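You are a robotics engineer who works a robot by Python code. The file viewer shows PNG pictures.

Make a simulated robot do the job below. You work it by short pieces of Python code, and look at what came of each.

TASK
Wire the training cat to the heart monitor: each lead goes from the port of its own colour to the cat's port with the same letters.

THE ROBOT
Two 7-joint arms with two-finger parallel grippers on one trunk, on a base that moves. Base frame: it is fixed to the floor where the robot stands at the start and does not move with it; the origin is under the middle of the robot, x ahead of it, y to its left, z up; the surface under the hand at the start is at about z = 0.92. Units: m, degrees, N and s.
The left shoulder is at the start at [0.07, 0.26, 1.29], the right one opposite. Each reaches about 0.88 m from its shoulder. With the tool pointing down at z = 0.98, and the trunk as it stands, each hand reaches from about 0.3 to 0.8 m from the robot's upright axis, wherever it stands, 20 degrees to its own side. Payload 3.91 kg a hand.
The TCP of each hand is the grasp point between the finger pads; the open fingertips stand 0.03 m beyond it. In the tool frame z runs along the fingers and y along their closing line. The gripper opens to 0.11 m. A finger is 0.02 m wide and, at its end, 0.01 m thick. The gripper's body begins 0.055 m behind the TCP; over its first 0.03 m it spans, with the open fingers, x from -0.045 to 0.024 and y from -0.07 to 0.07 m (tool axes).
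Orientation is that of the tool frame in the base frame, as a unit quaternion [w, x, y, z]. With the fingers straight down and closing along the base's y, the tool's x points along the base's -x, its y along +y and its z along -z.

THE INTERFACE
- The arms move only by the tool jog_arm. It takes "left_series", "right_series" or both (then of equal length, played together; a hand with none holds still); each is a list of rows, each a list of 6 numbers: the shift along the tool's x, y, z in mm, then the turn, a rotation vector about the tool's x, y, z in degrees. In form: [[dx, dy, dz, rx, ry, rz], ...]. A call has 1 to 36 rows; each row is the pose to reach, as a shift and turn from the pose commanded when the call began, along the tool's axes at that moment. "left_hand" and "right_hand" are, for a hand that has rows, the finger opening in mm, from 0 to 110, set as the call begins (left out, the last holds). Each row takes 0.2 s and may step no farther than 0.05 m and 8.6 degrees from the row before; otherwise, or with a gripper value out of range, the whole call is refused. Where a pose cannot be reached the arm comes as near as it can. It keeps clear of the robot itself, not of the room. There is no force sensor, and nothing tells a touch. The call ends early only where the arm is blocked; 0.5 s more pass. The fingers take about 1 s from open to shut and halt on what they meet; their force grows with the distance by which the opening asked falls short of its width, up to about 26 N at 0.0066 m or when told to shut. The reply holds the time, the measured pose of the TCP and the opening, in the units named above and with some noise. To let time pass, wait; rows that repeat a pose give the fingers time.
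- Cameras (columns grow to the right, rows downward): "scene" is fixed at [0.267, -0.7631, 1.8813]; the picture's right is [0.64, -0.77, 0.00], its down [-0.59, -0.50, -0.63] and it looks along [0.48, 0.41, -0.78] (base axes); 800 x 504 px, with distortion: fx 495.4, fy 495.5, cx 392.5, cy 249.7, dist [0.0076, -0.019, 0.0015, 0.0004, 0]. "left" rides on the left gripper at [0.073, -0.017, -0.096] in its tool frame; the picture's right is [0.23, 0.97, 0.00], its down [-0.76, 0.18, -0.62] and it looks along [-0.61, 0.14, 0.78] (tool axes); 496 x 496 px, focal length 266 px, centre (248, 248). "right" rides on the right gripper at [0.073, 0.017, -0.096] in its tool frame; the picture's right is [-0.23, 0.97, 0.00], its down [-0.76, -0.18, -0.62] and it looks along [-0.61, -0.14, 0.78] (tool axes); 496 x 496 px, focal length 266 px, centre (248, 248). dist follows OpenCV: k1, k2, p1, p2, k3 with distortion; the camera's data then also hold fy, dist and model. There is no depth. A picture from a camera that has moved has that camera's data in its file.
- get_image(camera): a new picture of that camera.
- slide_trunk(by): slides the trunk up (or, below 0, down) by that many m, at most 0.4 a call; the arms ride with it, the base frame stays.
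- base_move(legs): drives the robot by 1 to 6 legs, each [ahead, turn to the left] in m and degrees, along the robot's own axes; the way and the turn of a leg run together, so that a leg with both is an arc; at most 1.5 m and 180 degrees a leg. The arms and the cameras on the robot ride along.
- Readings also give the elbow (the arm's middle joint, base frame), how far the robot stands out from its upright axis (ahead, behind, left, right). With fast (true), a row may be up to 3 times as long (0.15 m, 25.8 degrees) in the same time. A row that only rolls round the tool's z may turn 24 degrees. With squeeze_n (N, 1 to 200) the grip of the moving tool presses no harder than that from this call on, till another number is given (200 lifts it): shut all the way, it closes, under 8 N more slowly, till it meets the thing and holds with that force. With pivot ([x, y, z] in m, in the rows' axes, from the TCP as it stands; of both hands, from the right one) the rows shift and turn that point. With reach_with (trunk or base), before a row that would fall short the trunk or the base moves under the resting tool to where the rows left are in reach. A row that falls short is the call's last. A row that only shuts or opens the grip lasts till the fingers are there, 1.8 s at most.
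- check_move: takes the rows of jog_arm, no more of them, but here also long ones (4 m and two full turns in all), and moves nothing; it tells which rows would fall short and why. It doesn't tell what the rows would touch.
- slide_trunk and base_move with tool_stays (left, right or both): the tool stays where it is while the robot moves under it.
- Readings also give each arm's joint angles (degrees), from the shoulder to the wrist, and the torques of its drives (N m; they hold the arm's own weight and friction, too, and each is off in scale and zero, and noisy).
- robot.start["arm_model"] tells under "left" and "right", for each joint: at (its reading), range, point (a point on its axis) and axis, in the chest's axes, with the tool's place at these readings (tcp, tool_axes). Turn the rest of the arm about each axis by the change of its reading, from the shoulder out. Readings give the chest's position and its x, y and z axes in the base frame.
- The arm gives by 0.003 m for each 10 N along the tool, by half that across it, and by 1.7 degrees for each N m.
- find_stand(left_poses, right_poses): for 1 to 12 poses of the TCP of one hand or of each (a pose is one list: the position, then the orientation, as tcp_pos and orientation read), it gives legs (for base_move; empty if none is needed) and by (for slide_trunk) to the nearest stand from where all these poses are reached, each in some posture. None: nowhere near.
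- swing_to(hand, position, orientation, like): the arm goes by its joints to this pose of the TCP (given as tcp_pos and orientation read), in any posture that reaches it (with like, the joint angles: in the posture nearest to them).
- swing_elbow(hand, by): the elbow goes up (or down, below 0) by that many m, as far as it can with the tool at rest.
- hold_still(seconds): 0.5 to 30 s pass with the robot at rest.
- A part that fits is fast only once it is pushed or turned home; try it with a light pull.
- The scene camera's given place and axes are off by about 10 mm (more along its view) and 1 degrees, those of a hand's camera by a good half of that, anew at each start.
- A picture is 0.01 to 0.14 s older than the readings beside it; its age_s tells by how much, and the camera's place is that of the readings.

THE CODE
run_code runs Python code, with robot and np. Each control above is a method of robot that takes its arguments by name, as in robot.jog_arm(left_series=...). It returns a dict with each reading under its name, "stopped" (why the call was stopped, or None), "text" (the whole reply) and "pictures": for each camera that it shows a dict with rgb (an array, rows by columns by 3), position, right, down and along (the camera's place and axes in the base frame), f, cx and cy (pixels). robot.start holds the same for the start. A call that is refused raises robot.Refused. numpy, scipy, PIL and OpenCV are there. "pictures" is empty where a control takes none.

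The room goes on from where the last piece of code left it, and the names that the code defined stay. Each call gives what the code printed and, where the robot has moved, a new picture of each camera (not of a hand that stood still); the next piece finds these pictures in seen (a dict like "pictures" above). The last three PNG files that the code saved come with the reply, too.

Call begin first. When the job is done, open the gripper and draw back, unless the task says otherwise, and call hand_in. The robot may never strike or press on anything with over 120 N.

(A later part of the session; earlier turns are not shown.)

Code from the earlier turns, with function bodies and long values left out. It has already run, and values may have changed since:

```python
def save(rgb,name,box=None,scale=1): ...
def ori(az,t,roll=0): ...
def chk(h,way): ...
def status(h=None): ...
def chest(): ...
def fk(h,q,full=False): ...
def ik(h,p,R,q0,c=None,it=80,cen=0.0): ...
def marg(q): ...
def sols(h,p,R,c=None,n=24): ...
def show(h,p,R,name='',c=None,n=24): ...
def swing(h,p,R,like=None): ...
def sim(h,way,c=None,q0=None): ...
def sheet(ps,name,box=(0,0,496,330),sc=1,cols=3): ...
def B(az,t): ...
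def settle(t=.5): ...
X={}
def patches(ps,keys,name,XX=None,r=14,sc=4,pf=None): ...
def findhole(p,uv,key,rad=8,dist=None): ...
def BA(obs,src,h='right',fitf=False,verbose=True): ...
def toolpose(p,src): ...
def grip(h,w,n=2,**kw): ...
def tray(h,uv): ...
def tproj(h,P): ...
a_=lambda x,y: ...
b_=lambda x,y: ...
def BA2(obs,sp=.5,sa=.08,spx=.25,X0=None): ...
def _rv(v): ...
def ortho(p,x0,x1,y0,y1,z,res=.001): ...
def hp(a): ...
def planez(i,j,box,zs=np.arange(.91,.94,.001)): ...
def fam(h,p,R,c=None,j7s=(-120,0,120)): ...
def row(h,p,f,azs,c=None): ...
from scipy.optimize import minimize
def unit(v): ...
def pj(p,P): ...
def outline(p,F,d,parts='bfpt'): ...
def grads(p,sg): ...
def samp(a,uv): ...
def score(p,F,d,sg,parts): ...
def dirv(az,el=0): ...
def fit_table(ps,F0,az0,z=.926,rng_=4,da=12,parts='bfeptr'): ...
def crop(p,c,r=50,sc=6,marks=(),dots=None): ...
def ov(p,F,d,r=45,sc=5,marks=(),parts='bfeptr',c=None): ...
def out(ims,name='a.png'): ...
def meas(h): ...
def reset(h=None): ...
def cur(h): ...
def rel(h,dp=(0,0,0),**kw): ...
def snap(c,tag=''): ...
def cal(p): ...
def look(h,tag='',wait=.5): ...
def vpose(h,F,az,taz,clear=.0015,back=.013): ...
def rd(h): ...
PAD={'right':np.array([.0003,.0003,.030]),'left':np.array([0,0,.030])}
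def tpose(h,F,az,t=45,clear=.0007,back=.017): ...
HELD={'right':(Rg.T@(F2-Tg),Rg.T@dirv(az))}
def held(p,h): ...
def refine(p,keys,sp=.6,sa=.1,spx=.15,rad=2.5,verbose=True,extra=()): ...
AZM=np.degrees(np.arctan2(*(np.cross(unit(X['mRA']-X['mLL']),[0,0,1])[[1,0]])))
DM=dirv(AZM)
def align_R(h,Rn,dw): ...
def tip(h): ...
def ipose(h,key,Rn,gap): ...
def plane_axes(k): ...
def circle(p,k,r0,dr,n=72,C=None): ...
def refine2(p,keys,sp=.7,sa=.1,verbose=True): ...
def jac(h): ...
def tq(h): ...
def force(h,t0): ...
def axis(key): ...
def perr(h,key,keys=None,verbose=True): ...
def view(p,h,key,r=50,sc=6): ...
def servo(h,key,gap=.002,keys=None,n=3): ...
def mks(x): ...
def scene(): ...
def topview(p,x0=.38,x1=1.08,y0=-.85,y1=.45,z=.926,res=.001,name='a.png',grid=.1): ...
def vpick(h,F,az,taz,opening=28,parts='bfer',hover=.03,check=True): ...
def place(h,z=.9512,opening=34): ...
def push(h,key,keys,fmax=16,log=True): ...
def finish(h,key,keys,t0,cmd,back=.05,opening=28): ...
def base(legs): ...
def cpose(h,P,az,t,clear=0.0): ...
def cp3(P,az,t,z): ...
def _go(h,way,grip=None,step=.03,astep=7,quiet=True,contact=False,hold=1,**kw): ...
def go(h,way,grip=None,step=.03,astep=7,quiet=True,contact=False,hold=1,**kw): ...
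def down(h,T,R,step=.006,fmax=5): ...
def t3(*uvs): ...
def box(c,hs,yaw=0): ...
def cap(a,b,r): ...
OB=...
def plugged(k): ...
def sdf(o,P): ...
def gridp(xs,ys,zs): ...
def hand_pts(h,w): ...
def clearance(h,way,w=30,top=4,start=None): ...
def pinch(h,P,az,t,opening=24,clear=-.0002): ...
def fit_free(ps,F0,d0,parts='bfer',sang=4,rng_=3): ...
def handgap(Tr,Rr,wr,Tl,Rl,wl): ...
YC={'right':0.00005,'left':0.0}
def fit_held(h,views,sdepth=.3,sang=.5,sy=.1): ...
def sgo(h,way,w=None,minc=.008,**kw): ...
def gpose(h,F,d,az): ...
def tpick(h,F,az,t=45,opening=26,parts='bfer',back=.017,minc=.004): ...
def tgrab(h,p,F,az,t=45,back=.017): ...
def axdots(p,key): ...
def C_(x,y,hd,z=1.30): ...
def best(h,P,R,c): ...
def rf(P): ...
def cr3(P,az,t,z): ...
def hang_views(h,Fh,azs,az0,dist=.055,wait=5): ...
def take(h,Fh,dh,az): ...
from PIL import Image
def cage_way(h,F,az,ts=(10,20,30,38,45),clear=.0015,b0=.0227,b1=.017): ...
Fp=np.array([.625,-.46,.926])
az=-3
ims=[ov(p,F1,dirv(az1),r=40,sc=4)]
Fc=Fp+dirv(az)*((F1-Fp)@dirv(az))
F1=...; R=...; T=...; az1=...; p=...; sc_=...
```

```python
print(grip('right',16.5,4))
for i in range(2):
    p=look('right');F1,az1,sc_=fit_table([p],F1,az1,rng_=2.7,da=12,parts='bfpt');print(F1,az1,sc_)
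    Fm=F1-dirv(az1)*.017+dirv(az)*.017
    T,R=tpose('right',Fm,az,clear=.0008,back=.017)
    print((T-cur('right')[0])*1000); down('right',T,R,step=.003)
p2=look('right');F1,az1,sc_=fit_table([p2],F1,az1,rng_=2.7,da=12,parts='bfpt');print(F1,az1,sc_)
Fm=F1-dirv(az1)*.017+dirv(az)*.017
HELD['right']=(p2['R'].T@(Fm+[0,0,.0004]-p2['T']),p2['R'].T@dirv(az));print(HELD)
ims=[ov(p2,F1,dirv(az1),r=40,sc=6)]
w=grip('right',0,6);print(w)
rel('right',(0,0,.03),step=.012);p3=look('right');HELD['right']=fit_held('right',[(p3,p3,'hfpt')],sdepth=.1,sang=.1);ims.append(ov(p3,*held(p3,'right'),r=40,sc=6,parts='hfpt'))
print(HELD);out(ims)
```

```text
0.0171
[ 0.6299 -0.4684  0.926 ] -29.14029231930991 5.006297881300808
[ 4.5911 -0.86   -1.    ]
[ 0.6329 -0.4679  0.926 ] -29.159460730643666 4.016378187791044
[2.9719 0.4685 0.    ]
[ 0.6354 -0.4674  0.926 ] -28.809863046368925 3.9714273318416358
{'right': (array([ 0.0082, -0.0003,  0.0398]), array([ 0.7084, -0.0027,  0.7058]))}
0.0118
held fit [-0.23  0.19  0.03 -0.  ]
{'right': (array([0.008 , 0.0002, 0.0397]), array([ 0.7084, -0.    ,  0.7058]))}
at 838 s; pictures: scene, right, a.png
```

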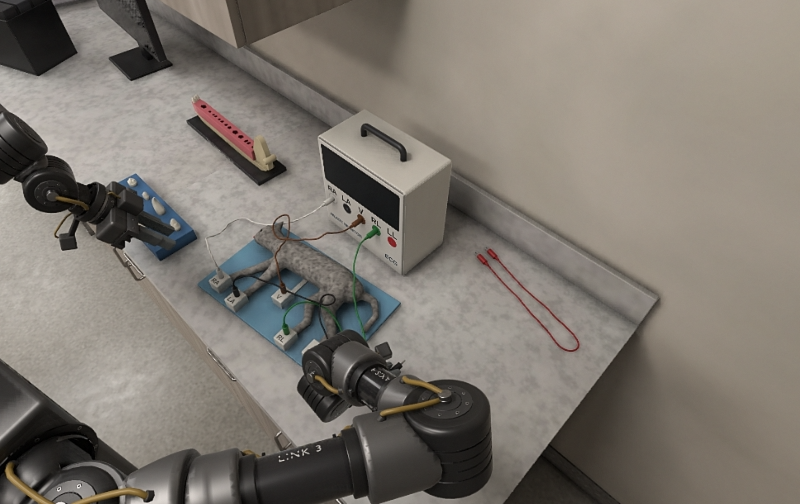

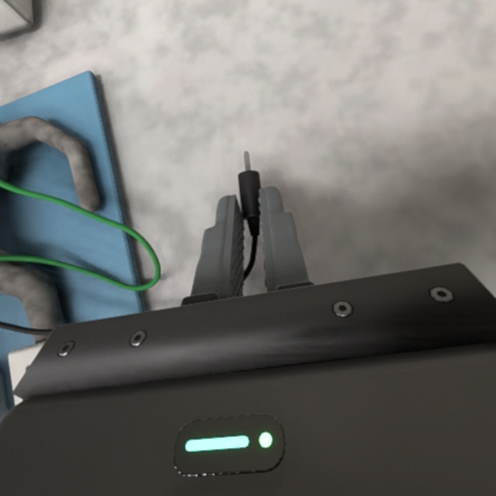

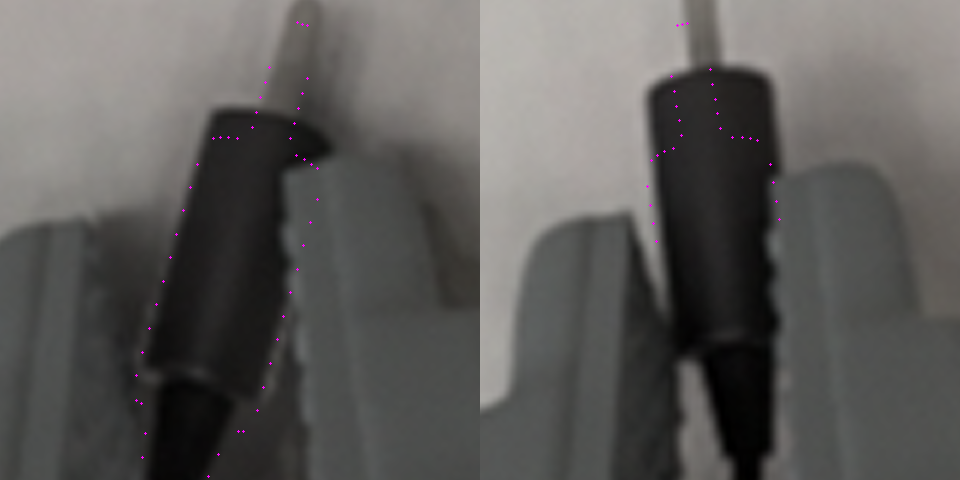

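```python
p3=look('right')
def fit_held_wide(h,views,rng=(-6,12),verbose=True):
    F0,d0=HELD[h];F0=np.array([F0[0],YC[h],F0[2]]);d0=unit(d0*[1,0,1]);ey=np.array([0,1.,0]);up=np.cross(d0,ey)
    mk=lambda x:(F0+(d0*x[0]+ey*x[1]+up*x[2])/1000,unit(d0+np.radians(x[3])*up+np.radians(x[4])*ey))
    def f(x,sg):
        F,d=mk(x);return -sum(score(p,o['T']+o['R']@F,o['R']@d,sg,parts) for o,p,parts in views)+.02*((x[1]/1)**2+(x[2]/2)**2+(x[3]/5)**2+(x[4]/4)**2)
    res=[]
    for s0 in np.arange(rng[0],rng[1]+.1,2):
        x=np.array([s0,0,0,0,0.])
        for sg in(1.3,.7):o=minimize(f,x,args=(sg,),method='Nelder-Mead',options=dict(initial_simplex=x+np.vstack([np.zeros(5),np.diag([.7,.3,.7,2,2])]),xatol=.02,fatol=1e-4,maxiter=800));x=o.x
        res.append((o.fun,x))
    res.sort(key=lambda r:r[0])
    if verbose:
        for r in res[:3]:print(round(r[0],2),r[1].round(2))
    return mk(res[0][1])
Hh=fit_held_wide('right',[(p3,p3,'hfptr')]);print(Hh)
out([ov(p3,p3['T']+p3['R']@Hh[0],p3['R']@Hh[1],r=50,sc=7,parts='hfptre')])
```

```text
-7.7 [ 8.02  1.32  2.55 -2.2   3.63]
-7.7 [ 8.02  1.32  2.54 -2.21  3.64]
-7.7 [ 8.03  1.32  2.56 -2.2   3.65]
(array([0.0119, 0.0014, 0.0471]), array([0.7335, 0.0632, 0.6767]))
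at 839 s; pictures: scene, a.png
```

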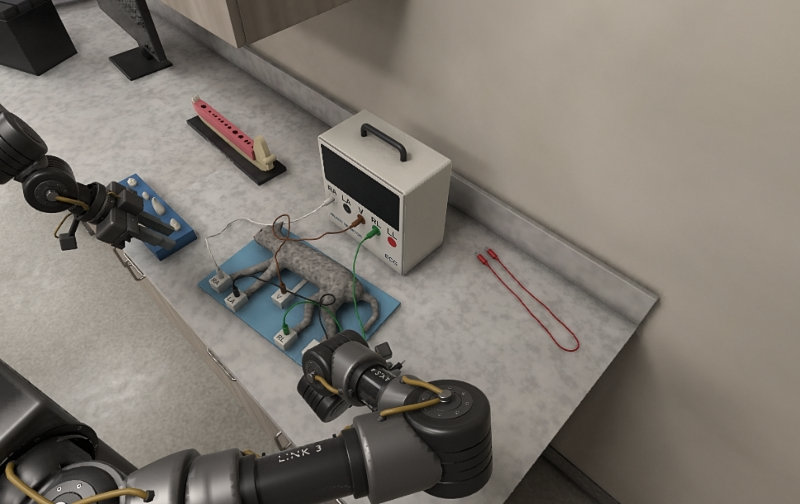

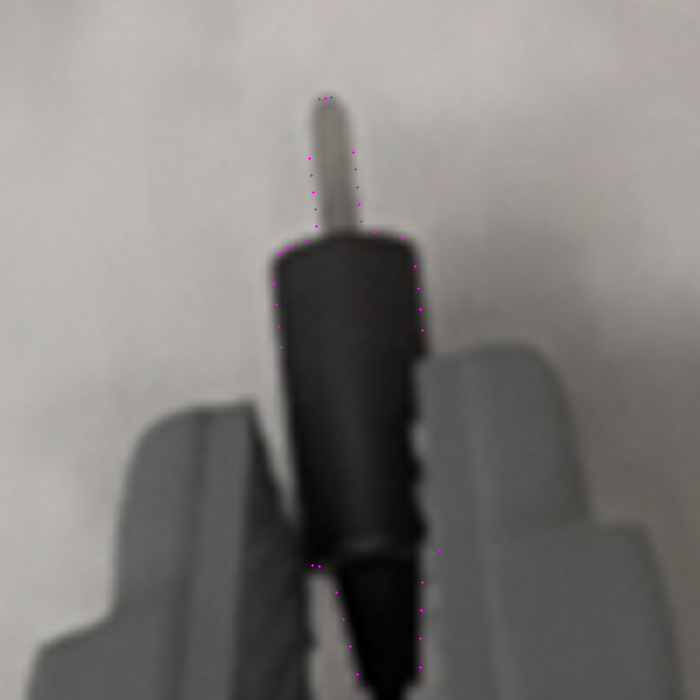

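```python
HELD['right']=Hh
for Fp,az in (([.66,-.46,.926],-20),([.66,-.46,.926],-30),([.67,-.47,.926],-40),([.66,-.48,.926],-50),([.65,-.49,.926],-60)):
    T,R=tpose('right',np.array(Fp),az)
    wy=[(T+[0,0,.03],R),(T,R)]
    print(Fp,az,sim('right',wy));clearance('right',wy,26);print(chk('right',wy))
s=scene();save(s['rgb'],'s.png',(200,220,450,440),4)
```

```text
[0.66, -0.46, 0.926] -20 (array([  93.,   28., -134.,  116.,  -75.,  -55.,   37.]), 6, np.float64(0.0))
clear mm: body-mat 32, body-cLL 35, body-counter 36, body-hlegs 48 | q [  93.   28. -134.  116.  -75.  -55.   37.]
every row is in reach
[0.66, -0.46, 0.926] -30 (array([  95.,   19., -139.,  112.,  -79.,  -45.,   53.]), 4, np.float64(0.0))
clear mm: body-cLL 28, body-mat 32, body-hlegs 34, body-counter 36 | q [  95.   19. -139.  112.  -79.  -45.   53.]
every row is in reach
[0.67, -0.47, 0.926] -40 (array([  95.,   16., -139.,  105.,  -79.,  -36.,   58.]), 4, np.float64(0.0))
clear mm: body-tail 25, body-mat 32, body-hlegs 33, body-counter 36 | q [  95.   16. -140.  105.  -79.  -36.   58.]
every row is in reach
[0.66, -0.48, 0.926] -50 (array([  95.,   13., -141.,  102.,  -80.,  -28.,   65.]), 3, np.float64(0.0))
clear mm: body-tail 19, body-mat 32, body-counter 36, body-hlegs 36 | q [  96.   13. -141.  102.  -80.  -28.   66.]
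every row is in reach
[0.65, -0.49, 0.926] -60 (array([  95.,   12., -142.,   98.,  -81.,  -20.,   71.]), 3, np.float64(0.0))
clear mm: body-tail 20, body-mat 32, body-counter 36, body-hlegs 39 | q [  96.   12. -142.   98.  -81.  -19.   71.]
every row is in reach
at 839 s; pictures: scene, s.png
```

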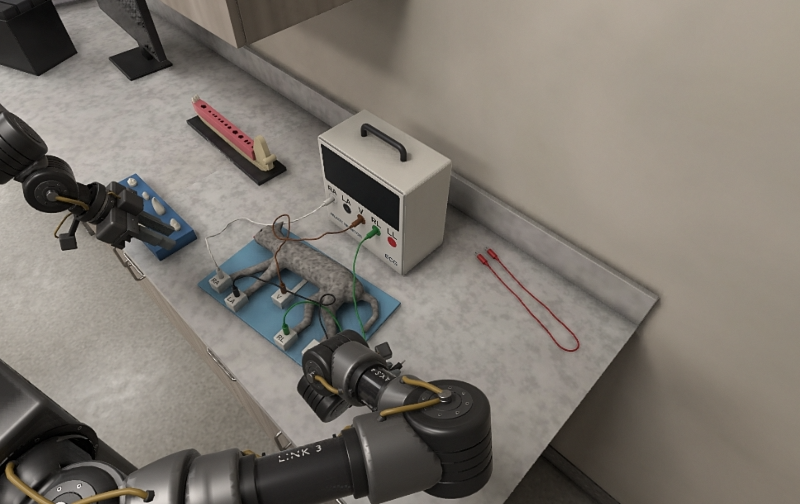

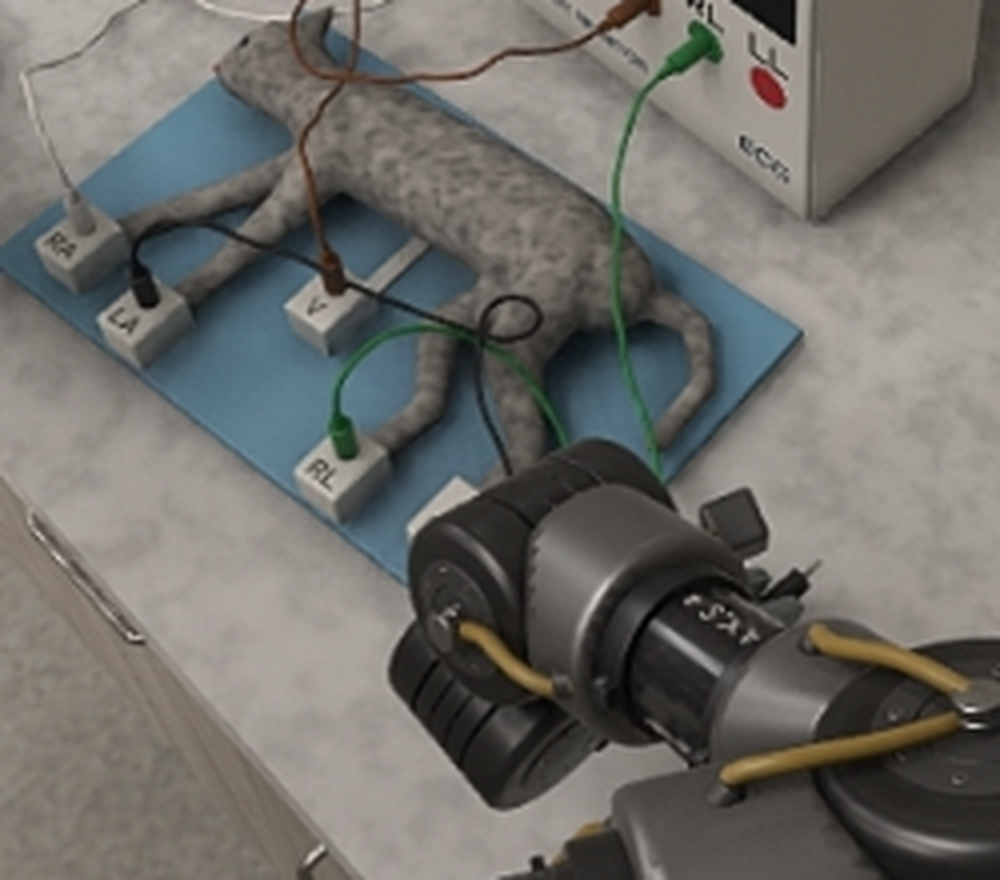

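```python
az=-45;R=B(az,45);Fp=np.array([.665,-.485,.9265])
T=Fp-R@HELD['right'][0]
print('corner z',(T+R@(PAD['right']+[-.0097,0,0]))[2])
sgo('right',[(T+[-.005,.008,.035],B(-25,45)),(T+[0,0,.012],R)],step=.01,astep=3)
print(down('right',T,R,step=.003,fmax=4))
settle(1);HELD.pop('right')
ims=[]
for w in (15,20,30):
    grip('right',w,4);p=look('right',wait=.8);ims.append(crop(p,np.array([250,200]),60,3.5))
F1,az1,sc_=fit_table([p],Fp,az-10,rng_=8,da=24,parts='bfpt');print(F1,az1,sc_)
ims.append(ov(p,F1,dirv(az1),r=60,sc=3.5));out(ims);status('right')
```

```text
corner z 0.9235673104966132
clear mm: body-tail 36, body-hlegs 42, body-mat 46, body-counter 50 | q [  97.   15. -141.  107.  -81.  -31.   64.]
True
[ 0.6662 -0.4821  0.926 ] -40.24525382048523 4.195550760420711
right [ 0.6358 -0.4546  0.9511] z [ 0.503 -0.5   -0.705] x [ 0.499 -0.499  0.709] w 0.0296 q [97.4, 13.2, -143.2, 106.6, -78.5, -30.9, 64.9] el [0.5451, -0.4535, 1.3277]
at 852 s; pictures: scene, right, a.png
```

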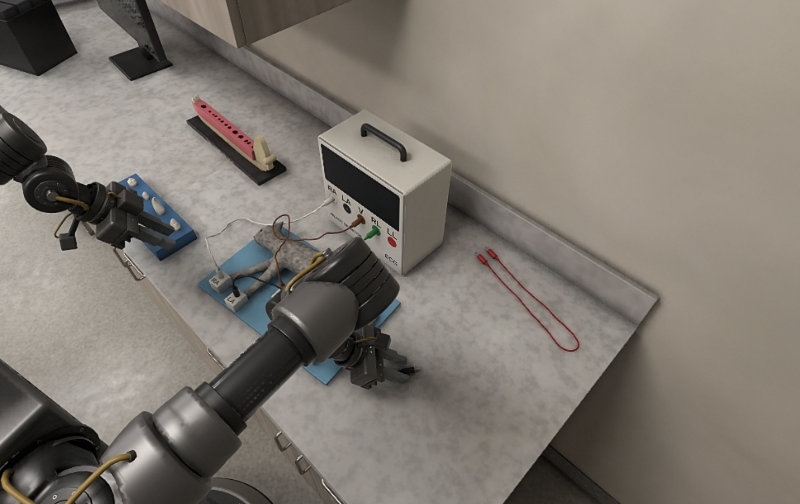

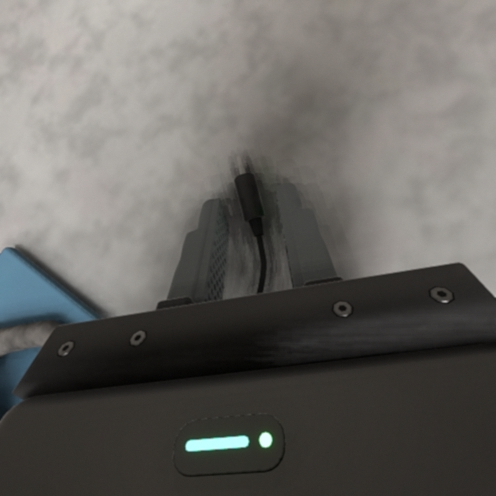

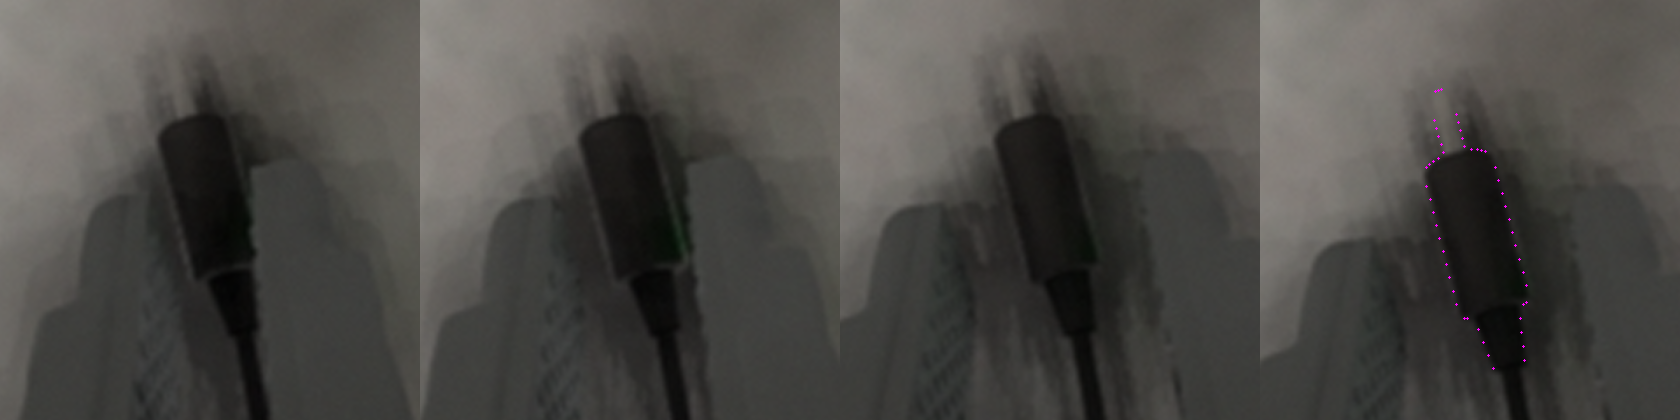

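```python
w,ims=tgrab('right',p,F1,az1)
p3=look('right',wait=0)
Hh=fit_held_wide('right',[(p3,p3,'hfptr')],rng=(-4,4));print(Hh,HELD['right'])
out(ims)
```

```text
width 0.0118 held (array([ 0.0068, -0.0002,  0.0387]), array([ 0.7052, -0.0007,  0.709 ]))
held fit [-0.04  0.    0.01 -0.  ]
-5.48 [ 1.56 -0.23  3.32 -3.45  0.68]
-5.48 [ 1.54 -0.23  3.3  -3.55  0.69]
-5.48 [ 1.53 -0.24  3.31 -3.72  0.71]
(array([ 0.0055, -0.0002,  0.0421]), array([0.7465, 0.0119, 0.6653])) (array([0.0067, 0.0001, 0.0387]), array([ 0.7053, -0.    ,  0.7089]))
at 858 s; pictures: scene, right, a.png
```

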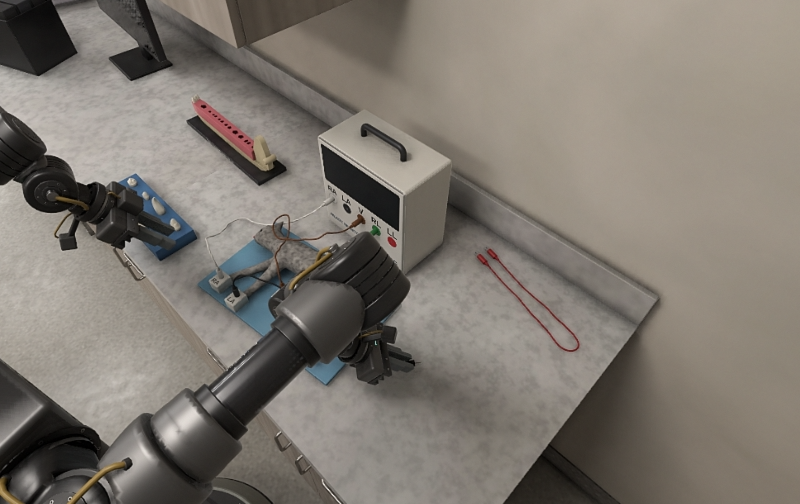

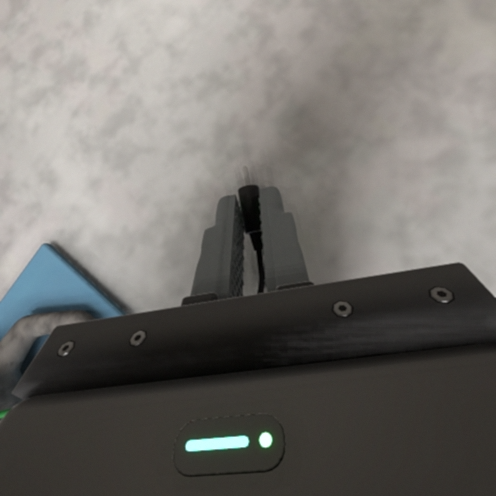

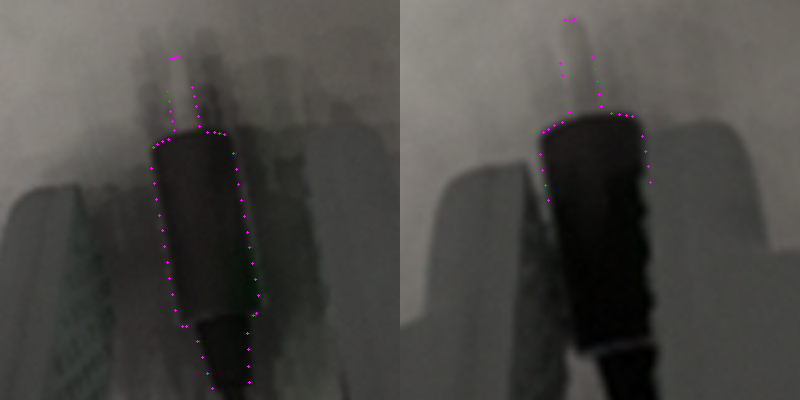

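```python
Rn=B(AZM,45)
Th,Rh=ipose('right','mLA',Rn,-.02)
T2,R2=ipose('right','mLA',Rn,.04)
T0,R0=cur('right')
wy=[(T0+[0,.01,.10],B(-30,42)),([.67,-.36,1.14],B(-10,42)),([.71,-.22,1.15],Rn),(T2+[-.01,0,.06],R2),(T2,R2)]
print(sim('right',wy+[(Th,Rh)]));clearance('right',wy+[(Th,Rh)],12);print(chk('right',wy+[(Th,Rh)]))
print(handgap(T2+[-.01,0,.06],R2,12,*cur('left'),28),handgap(np.array([.71,-.22,1.15]),R2,12,*cur('left'),28))
```

```text
(array([  91.,   -8., -111.,   45.,  -58.,  -26.,  -24.]), 6, np.float64(0.0))
clear mm: finger-monitor -2, cam-monitor 20, finger-pmRA 23, finger-pmV 23 | q [  92.   -8. -112.   45.  -58.  -25.  -23.]
every row is in reach
[(94, 'wrist', 'finger'), (114, 'wrist', 'body'), (130, 'body', 'finger')] [(117, 'wrist', 'body'), (138, 'wrist', 'finger'), (152, 'body', 'finger')]
at 858 s; pictures: scene
```

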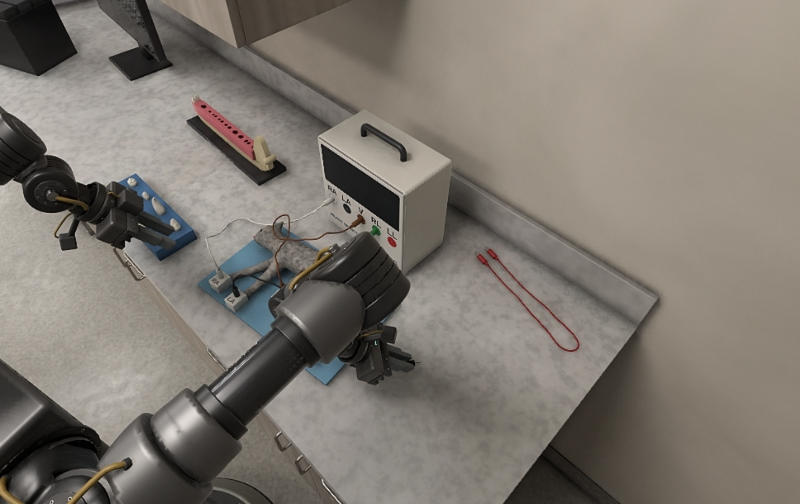

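```python
sgo('right',wy[:2],step=.015,astep=4)
for P,az,t in (([.76,.04,1.10],-75,65),([.74,.05,1.11],-60,60),([.72,.06,1.12],-55,60)):
    for f in (ori,B):
        R=f(az,t);q=fam('left',np.array(P),R);print(P,az,t,f.__name__,None if q is None else (q.round(0),round(marg(q)),(chest()[0]+fk('left',q,True)[2][3]@chest()[1].T).round(2)))
print({k:OB[k] for k in ('jaw','jawbase','jawup','upper','monitor')})
status()
```

```text
clear mm: body-tail 61, body-hlegs 64, body-mat 73, body-cLL 76 | q [ 122.   23. -129.  119.  -69.  -25.   22.]
[0.76, 0.04, 1.1] -75 65 ori (array([  87.,   21., -107.,   42.,  -16.,   59.,   68.]), 40, array([0.42, 0.23, 1.27]))
[0.76, 0.04, 1.1] -75 65 B (array([  87.,   20., -106.,   42.,  -17.,   59., -112.]), 40, array([0.42, 0.23, 1.27]))
[0.74, 0.05, 1.11] -60 60 ori (array([ 84.,  32., -89.,  67., -33.,  27.,  68.]), 51, array([0.38, 0.29, 1.27]))
[0.74, 0.05, 1.11] -60 60 B (array([  87.,   32.,  -96.,   68.,  -27.,   29., -108.]), 51, array([0.38, 0.3 , 1.28]))
[0.72, 0.06, 1.12] -55 60 ori (array([ 83.,  38., -86.,  78., -32.,  18.,  73.]), 52, array([0.36, 0.32, 1.27]))
[0.72, 0.06, 1.12] -55 60 B (array([  87.,   38.,  -93.,   79.,  -27.,   19., -104.]), 54, array([0.36, 0.32, 1.28]))
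{'jaw': ('b', array([0.89 , 0.385, 0.965]), array([0.03 , 0.207, 0.04 ]), array([[ 0.9973,  0.0739,  0.    ],
       [-0.0739,  0.9973,  0.    ],
       [ 0.    ,  0.    ,  1.    ]])), 'jawbase': ('b', array([0.885, 0.39 , 0.927]), array([0.052, 0.205, 0.008]), array([[ 0.9973,  0.0739,  0.    ],
       [-0.0739,  0.9973,  0.    ],
       [ 0.    ,  0.    ,  1.    ]])), 'jawup': ('b', array([0.88 , 0.235, 1.   ]), array([0.012, 0.04 , 0.05 ]), array([[ 0.9973,  0.0739,  0.    ],
       [-0.0739,  0.9973,  0.    ],
       [ 0.    ,  0.    ,  1.    ]])), 'upper': ('b', array([0.9606, 0.5402, 1.8017]), array([0.2 , 0.6 , 0.35]), array([[ 0.9973,  0.0739,  0.    ],
       [-0.0739,  0.9973,  0.    ],
       [ 0.    ,  0.    ,  1.    ]])), 'monitor': ('b', array([ 0.9218, -0.1837,  1.0552]), array([0.078, 0.136, 0.135]), array([[ 0.9973,  0.0739,  0.    ],
       [-0.0739,  0.9973,  0.    ],
       [ 0.    ,  0.    ,  1.    ]]))}
left [ 0.4684 -0.0213  1.1858] z [ 0.499 -0.288 -0.817] x [-0.708  0.409 -0.576] w 0.0264 q [122.9, 30.4, -104.7, 141.4, -58.3, -13.9, 161.8] el [0.3388, 0.2769, 1.4799]
right [ 0.6709 -0.3599  1.1397] z [ 0.66  -0.118 -0.742] x [ 0.731 -0.123  0.671] w 0.0118 q [123.3, 21.9, -130.5, 119.8, -68.0, -24.8, 22.3] el [0.4935, -0.5148, 1.4798]
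at 862 s; pictures: scene, right
```

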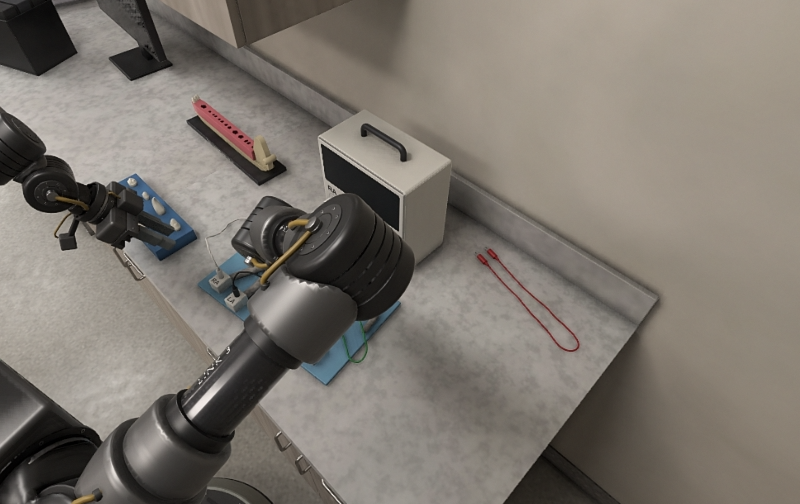

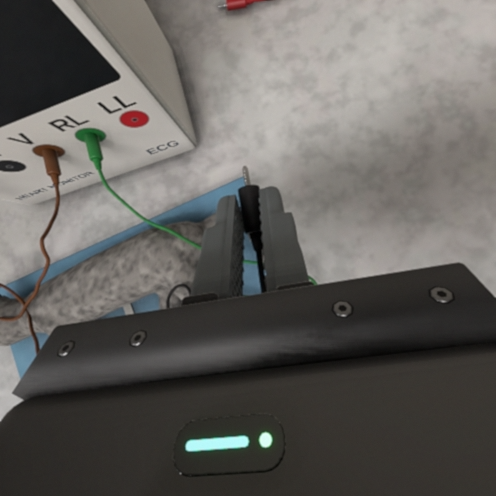

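```python
wl=[([.58,.06,1.20],ori(-45,40)),([.72,.06,1.15],ori(-60,45)),([.765,.025,1.10],ori(-65,45))]
print(sim('left',wl)); print(chk('left',wl))
for P,R in (wy[3],wy[4],(Th,Rh)): print(handgap(np.array(P),R,12,np.array(wl[-1][0]),wl[-1][1],70))
sgo('left',wl,grip=70)
sgo('right',wy[2:4],step=.015,astep=4)
pl=look('left');p=look('right',wait=0)
Image.fromarray(np.hstack([pl['rgb'][:330][::-1,::-1],p['rgb'][:330]])).resize((1984,660),Image.LANCZOS).save('h.png')
```

```text
(array([  95.,   18., -109.,   51.,  -36.,   38.,   70.]), 7, np.float64(0.0))
every row is in reach
[(49, 'body', 'body'), (54, 'body', 'finger'), (81, 'finger', 'finger')]
[(31, 'body', 'finger'), (64, 'body', 'body'), (70, 'finger', 'finger')]
[(32, 'body', 'finger'), (67, 'wrist', 'body'), (76, 'wrist', 'finger')]
clear mm: finger-monitor 71, finger-body 84, finger-ear 85, finger-head 86 | q [  95.   18. -109.   51.  -36.   38.   70.]
clear mm: finger-monitor 68, finger-pmV 70, finger-pmRA 70, finger-body 89 | q [ 106.   -7. -121.   71.  -66.  -20.    3.]
at 870 s; pictures: scene, right, left, h.png
```

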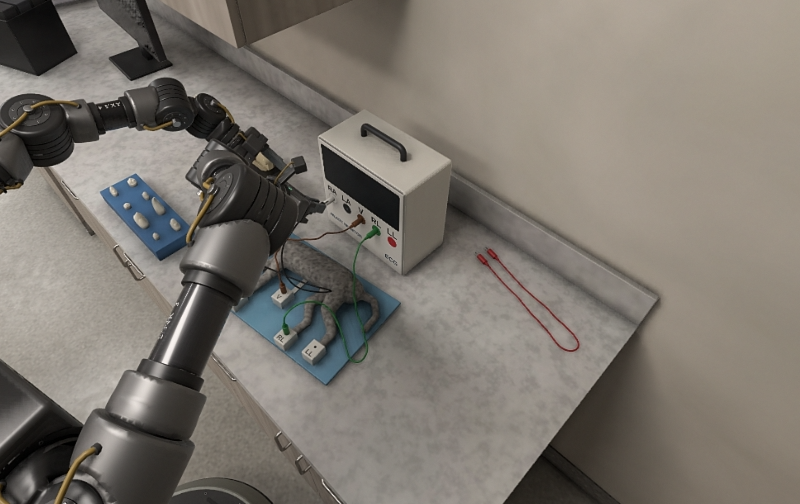

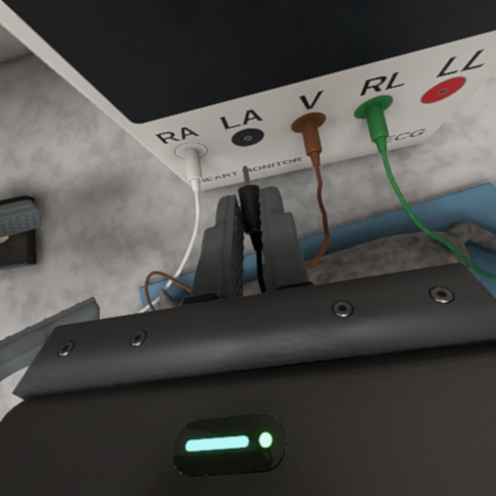

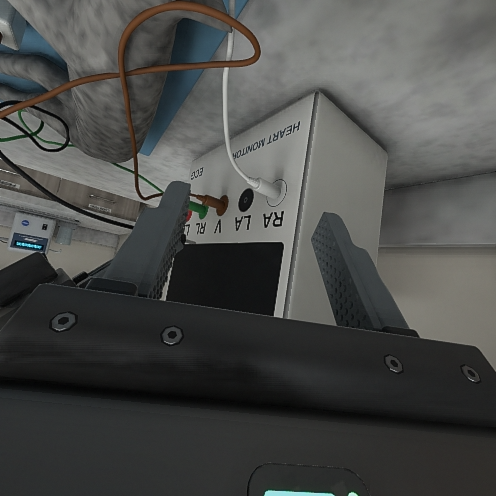

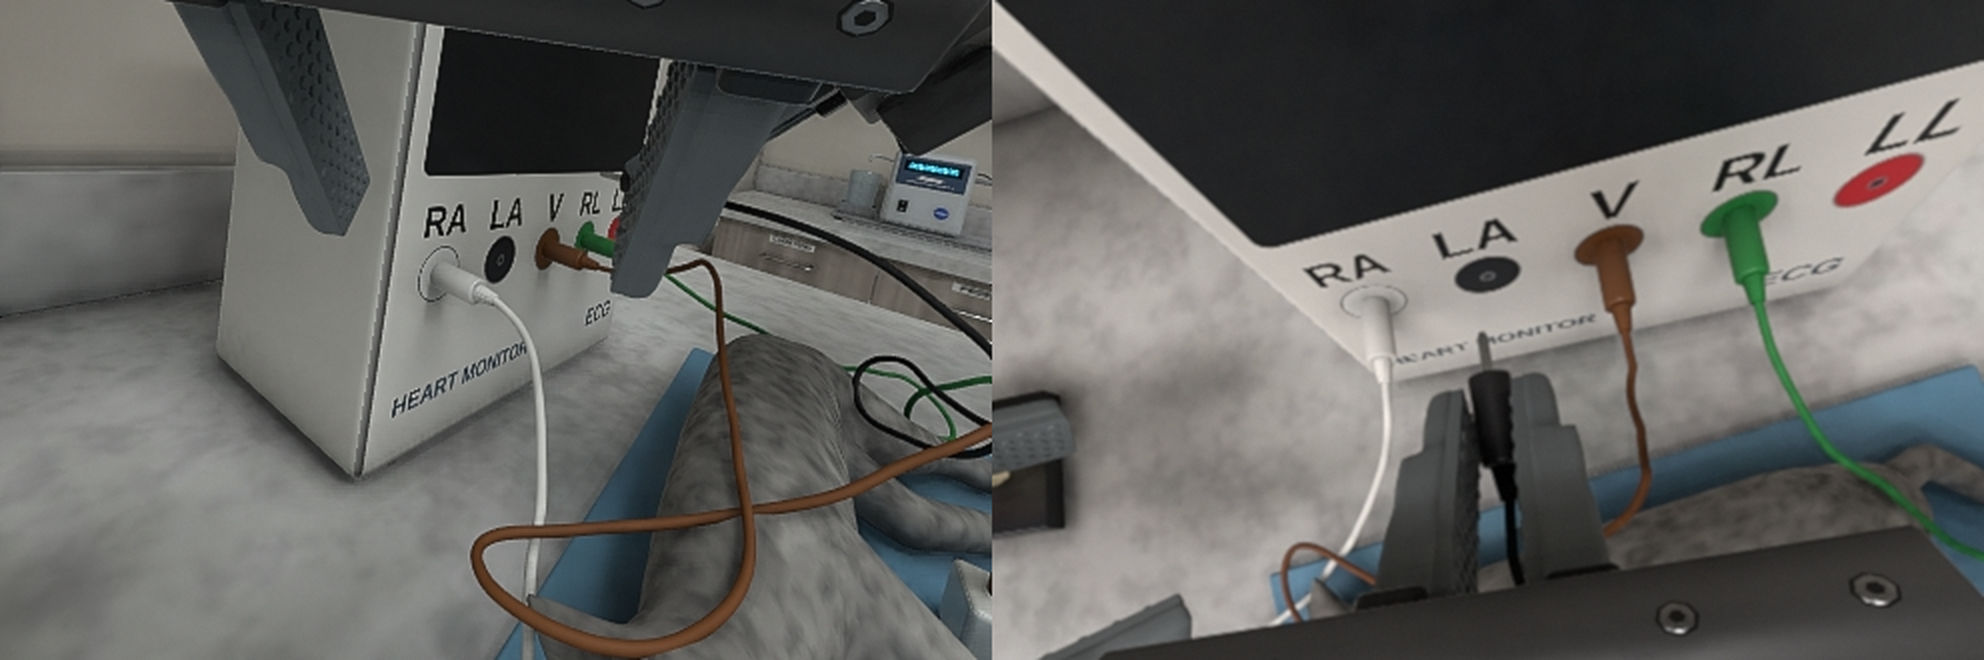

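```python
T3,R3=ipose('right','mLA',Rn,.012)
sgo('right',[(T2+[0,0,.015],R2),(T3,R3)],step=.012)
p,dep,lat=perr('right','mLA',['mLA','mLL','mV','mRL'])
pl=refine2(look('left',wait=0),['mLA','mV','mRA'])
Hn=fit_held('right',[(p,p,'hfpt'),(p,pl,'hfpt')],sdepth=1.0,sang=1.0);print(HELD['right'],Hn)
out([view(p,'right','mLA',r=40,sc=7),ov(pl,*held(p,'right'),r=28,sc=10,parts='hfpt',marks=axdots(pl,'mLA'),c=np.round(pj(pl,X['mLA']-DM*.02)[0]))[::-1,::-1]])
```

```text
clear mm: finger-pmRA 27, finger-pmV 27, finger-monitor 30, body-body 52 | q [  95.   -7. -118.   57.  -61.  -25.  -10.]
refine right [ 0.42  0.36 -0.19  0.01  0.    0.  ] {'mLA': 0.01, 'mV': 0.04, 'mRL': 0.02}
depth -11.43 lateral [ 0.06  0.87 -0.23] tilt [-0.01 -0.13  0.18]
refine left [ 0.35  0.37  0.43  0.02 -0.02 -0.02] {'mLA': 0.12, 'mRA': 0.13}
held fit [ 0.03  0.13 -0.67 -1.03]
(array([0.0067, 0.0001, 0.0387]), array([ 0.7053, -0.    ,  0.7089])) (array([0.0072, 0.0002, 0.0382]), array([ 0.7179, -0.    ,  0.6962]))
at 872 s; pictures: scene, right, a.png
```

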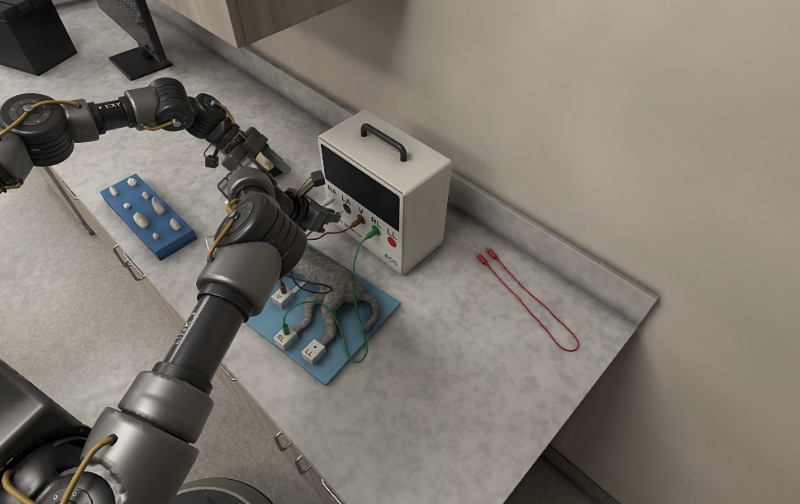

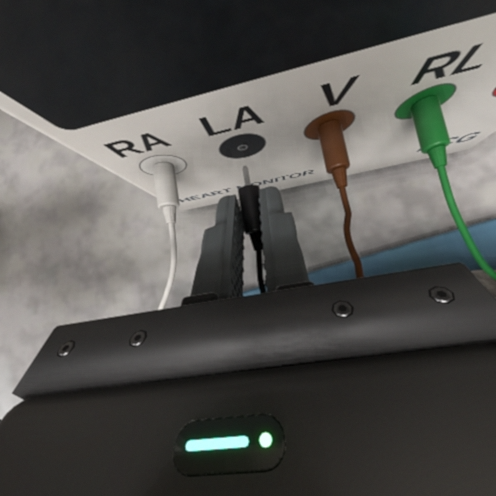

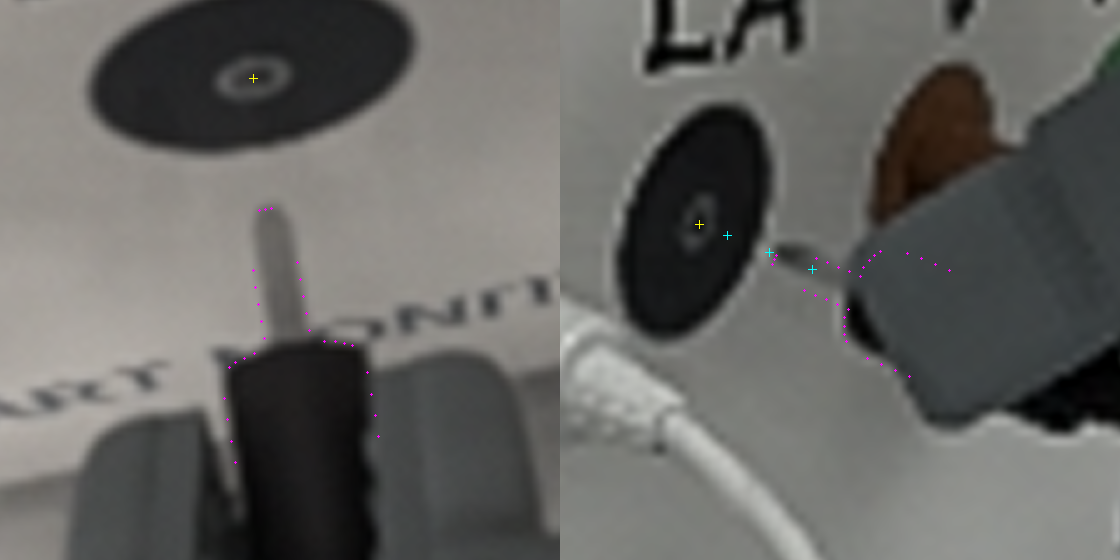

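```python
H0=HELD['right'];HELD['right']=(H0[0]*.35+Hn[0]*.65,unit(H0[1]*.5+Hn[1]*.5))
KK=['mLA','mV','mRL']
p,dep,lat=servo('right','mLA',gap=.0025,keys=KK,n=3)
pl=refine2(look('left',wait=0),['mLA','mRA'])
ims=[robot.get_image(camera='left')['pictures']['left']['rgb'].astype(float) for i in range(4)]
pl['rgb']=np.clip(np.mean(ims,0)*1.6,0,255).astype(np.uint8)
c=np.round(pj(pl,X['mLA']-DM*.008)[0])
out([view(p,'right','mLA',r=30,sc=8),ov(pl,*held(p,'right'),r=16,sc=15,parts='hfpt',marks=axdots(pl,'mLA'),c=c)[::-1,::-1],crop(pl,c,16,15)[::-1,::-1]])
```

```text
refine right [ 0.43  0.37 -0.17  0.01  0.    0.01] {'mLA': 0.02, 'mV': 0.03, 'mRL': 0.01}
depth -11.39 lateral [0.06 0.79 0.35] tilt [-0.01 -0.12  0.7 ]
refine right [ 0.17  0.31 -0.1   0.02 -0.   -0.04] {'mLA': 0.02, 'mV': 0.02, 'mRL': 0.02}
depth -3.22 lateral [ 0.01  0.1  -0.05] tilt [-0.02 -0.15  0.68]
refine left [ 0.44  0.22  0.27  0.02 -0.02  0.  ] {'mLA': 0.05, 'mRA': 0.06}
at 874 s; pictures: scene, right, a.png
```

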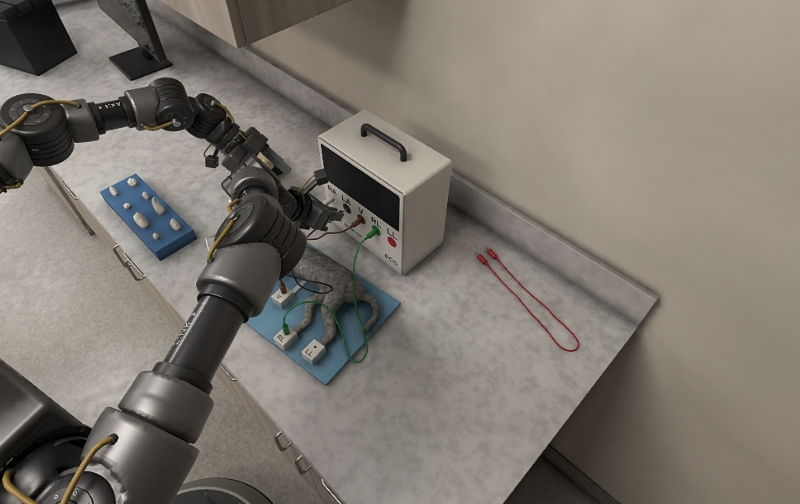

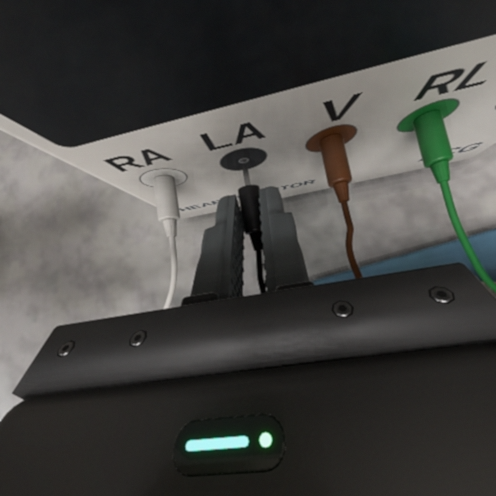

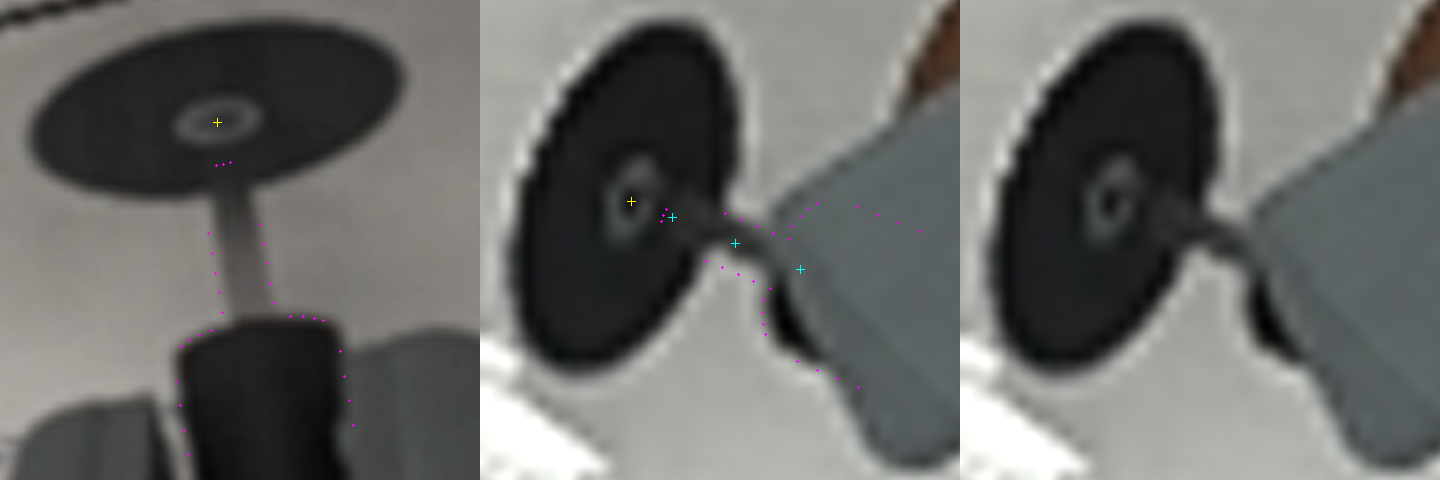

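```python
rel('right',(0,0,-.0002),contact=True)
ok,t0,cmd,dep,ims=push('right','mLA',['mV','mRL'])
print(ok,cmd,dep)
out(ims[-5:])
```

```text
depth -2.84 lateral [ 0.02  0.27 -0.28] tilt [-0.01 -0.11  0.66]
cmd 0.2 force [ 1.4  0.1 -1. ] depth 0.21 lateral [-0.   -0.05 -1.19] tilt [-0.01 -0.11  0.66]
cmd 3.2 force [ 1.5  0.5 -0.6] depth 2.93 lateral [ 0.02  0.23 -0.48] tilt [-0.01 -0.11  0.68]
cmd 6.2 force [ 3.6  0.3 -0.2] depth 4.94 lateral [ 0.02  0.25 -0.44] tilt [-0.01 -0.07  0.4 ]
cmd 9.2 force [ 3.6 -0.7 -0.2] depth 7.72 lateral [ 0.02  0.31 -0.31] tilt [-0.   -0.02  0.37]
cmd 12.2 force [6.5 0.3 0.1] depth 9.06 lateral [ 0.02  0.29 -0.43] tilt [-0.01 -0.08  0.07]
cmd 14.2 force [ 9.9  0.8 -0.3] depth 9.63 lateral [ 0.02  0.26 -0.41] tilt [-0.   -0.05 -0.15]
cmd 16.2 force [9.6 0.6 0.9] depth 10.46 lateral [ 0.01  0.16 -0.52] tilt [-0.01 -0.07 -0.2 ]
cmd 18.2 force [ 9.6  1.3 -2.1] depth 14.27 lateral [ 0.01  0.14 -0.44] tilt [-0.01 -0.15  0.14]
cmd 20.2 force [12.9  1.8 -1.9] depth 14.50 lateral [ 0.01  0.11 -0.57] tilt [-0.01 -0.13 -0.06]
True 0.020155601346905447 0.014498241962836831
at 887 s; pictures: scene, right, a.png
```

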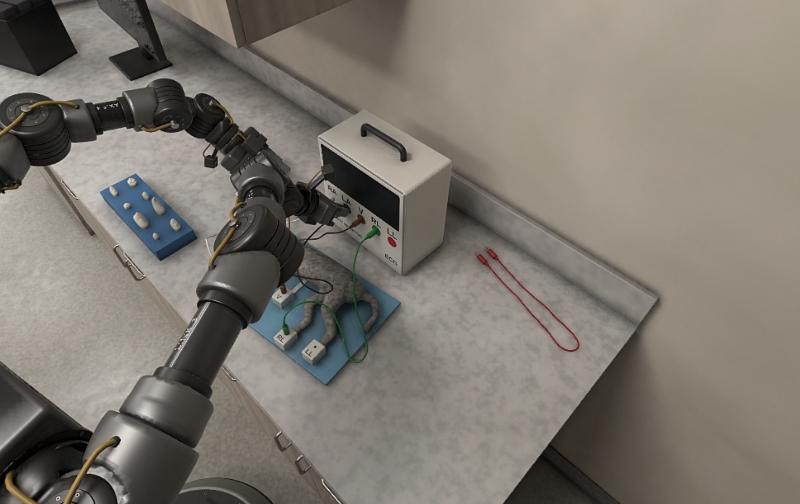

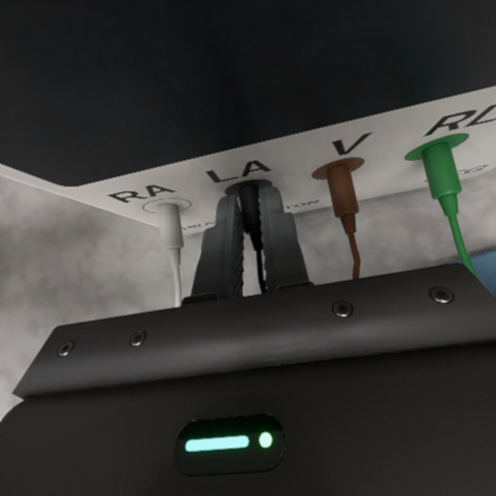

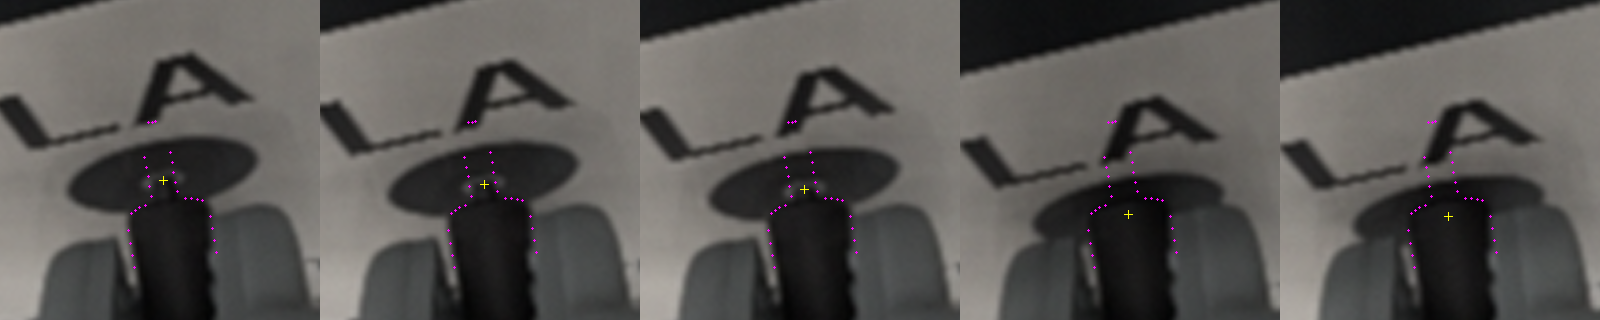

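```python
im=finish('right','mLA',['mV','mRL'],t0,cmd,back=.05,opening=26)
plugged('mLA')
pl=refine2(look('left',wait=0),['mRA','mV'])
out([im,ov(pl,X['mLA']+DM*.0004,DM,r=50,sc=5,parts='bfer')[::-1,::-1]])
```

```text
cmd 0.0122 force [-3.3 -0.5 -0. ] depth 14.41 lateral [ 0.01  0.13 -0.36] tilt [-0.01 -0.06  0.66]
cmd 0.0143 force [ 0.6  0.4 -0.8] depth 14.36 lateral [ 0.01  0.15 -0.26] tilt [-0.01 -0.06  0.49]
right err mm [ 0.2 -0.3  0.8] deg [-0.03  0.13 -0.16] q [ 100.1   -6.4 -116.3   61.6  -65.   -23.2   -6.7] w 0.0258
refine right [ 0.32 -0.07 -0.19  0.   -0.    0.02] {'mV': 0.03, 'mRL': 0.03}
refine left [ 0.31 -0.19  0.16  0.1  -0.02  0.  ] {'mRA': 0.09, 'mV': 0.12}
at 893 s; pictures: scene, right, a.png
```

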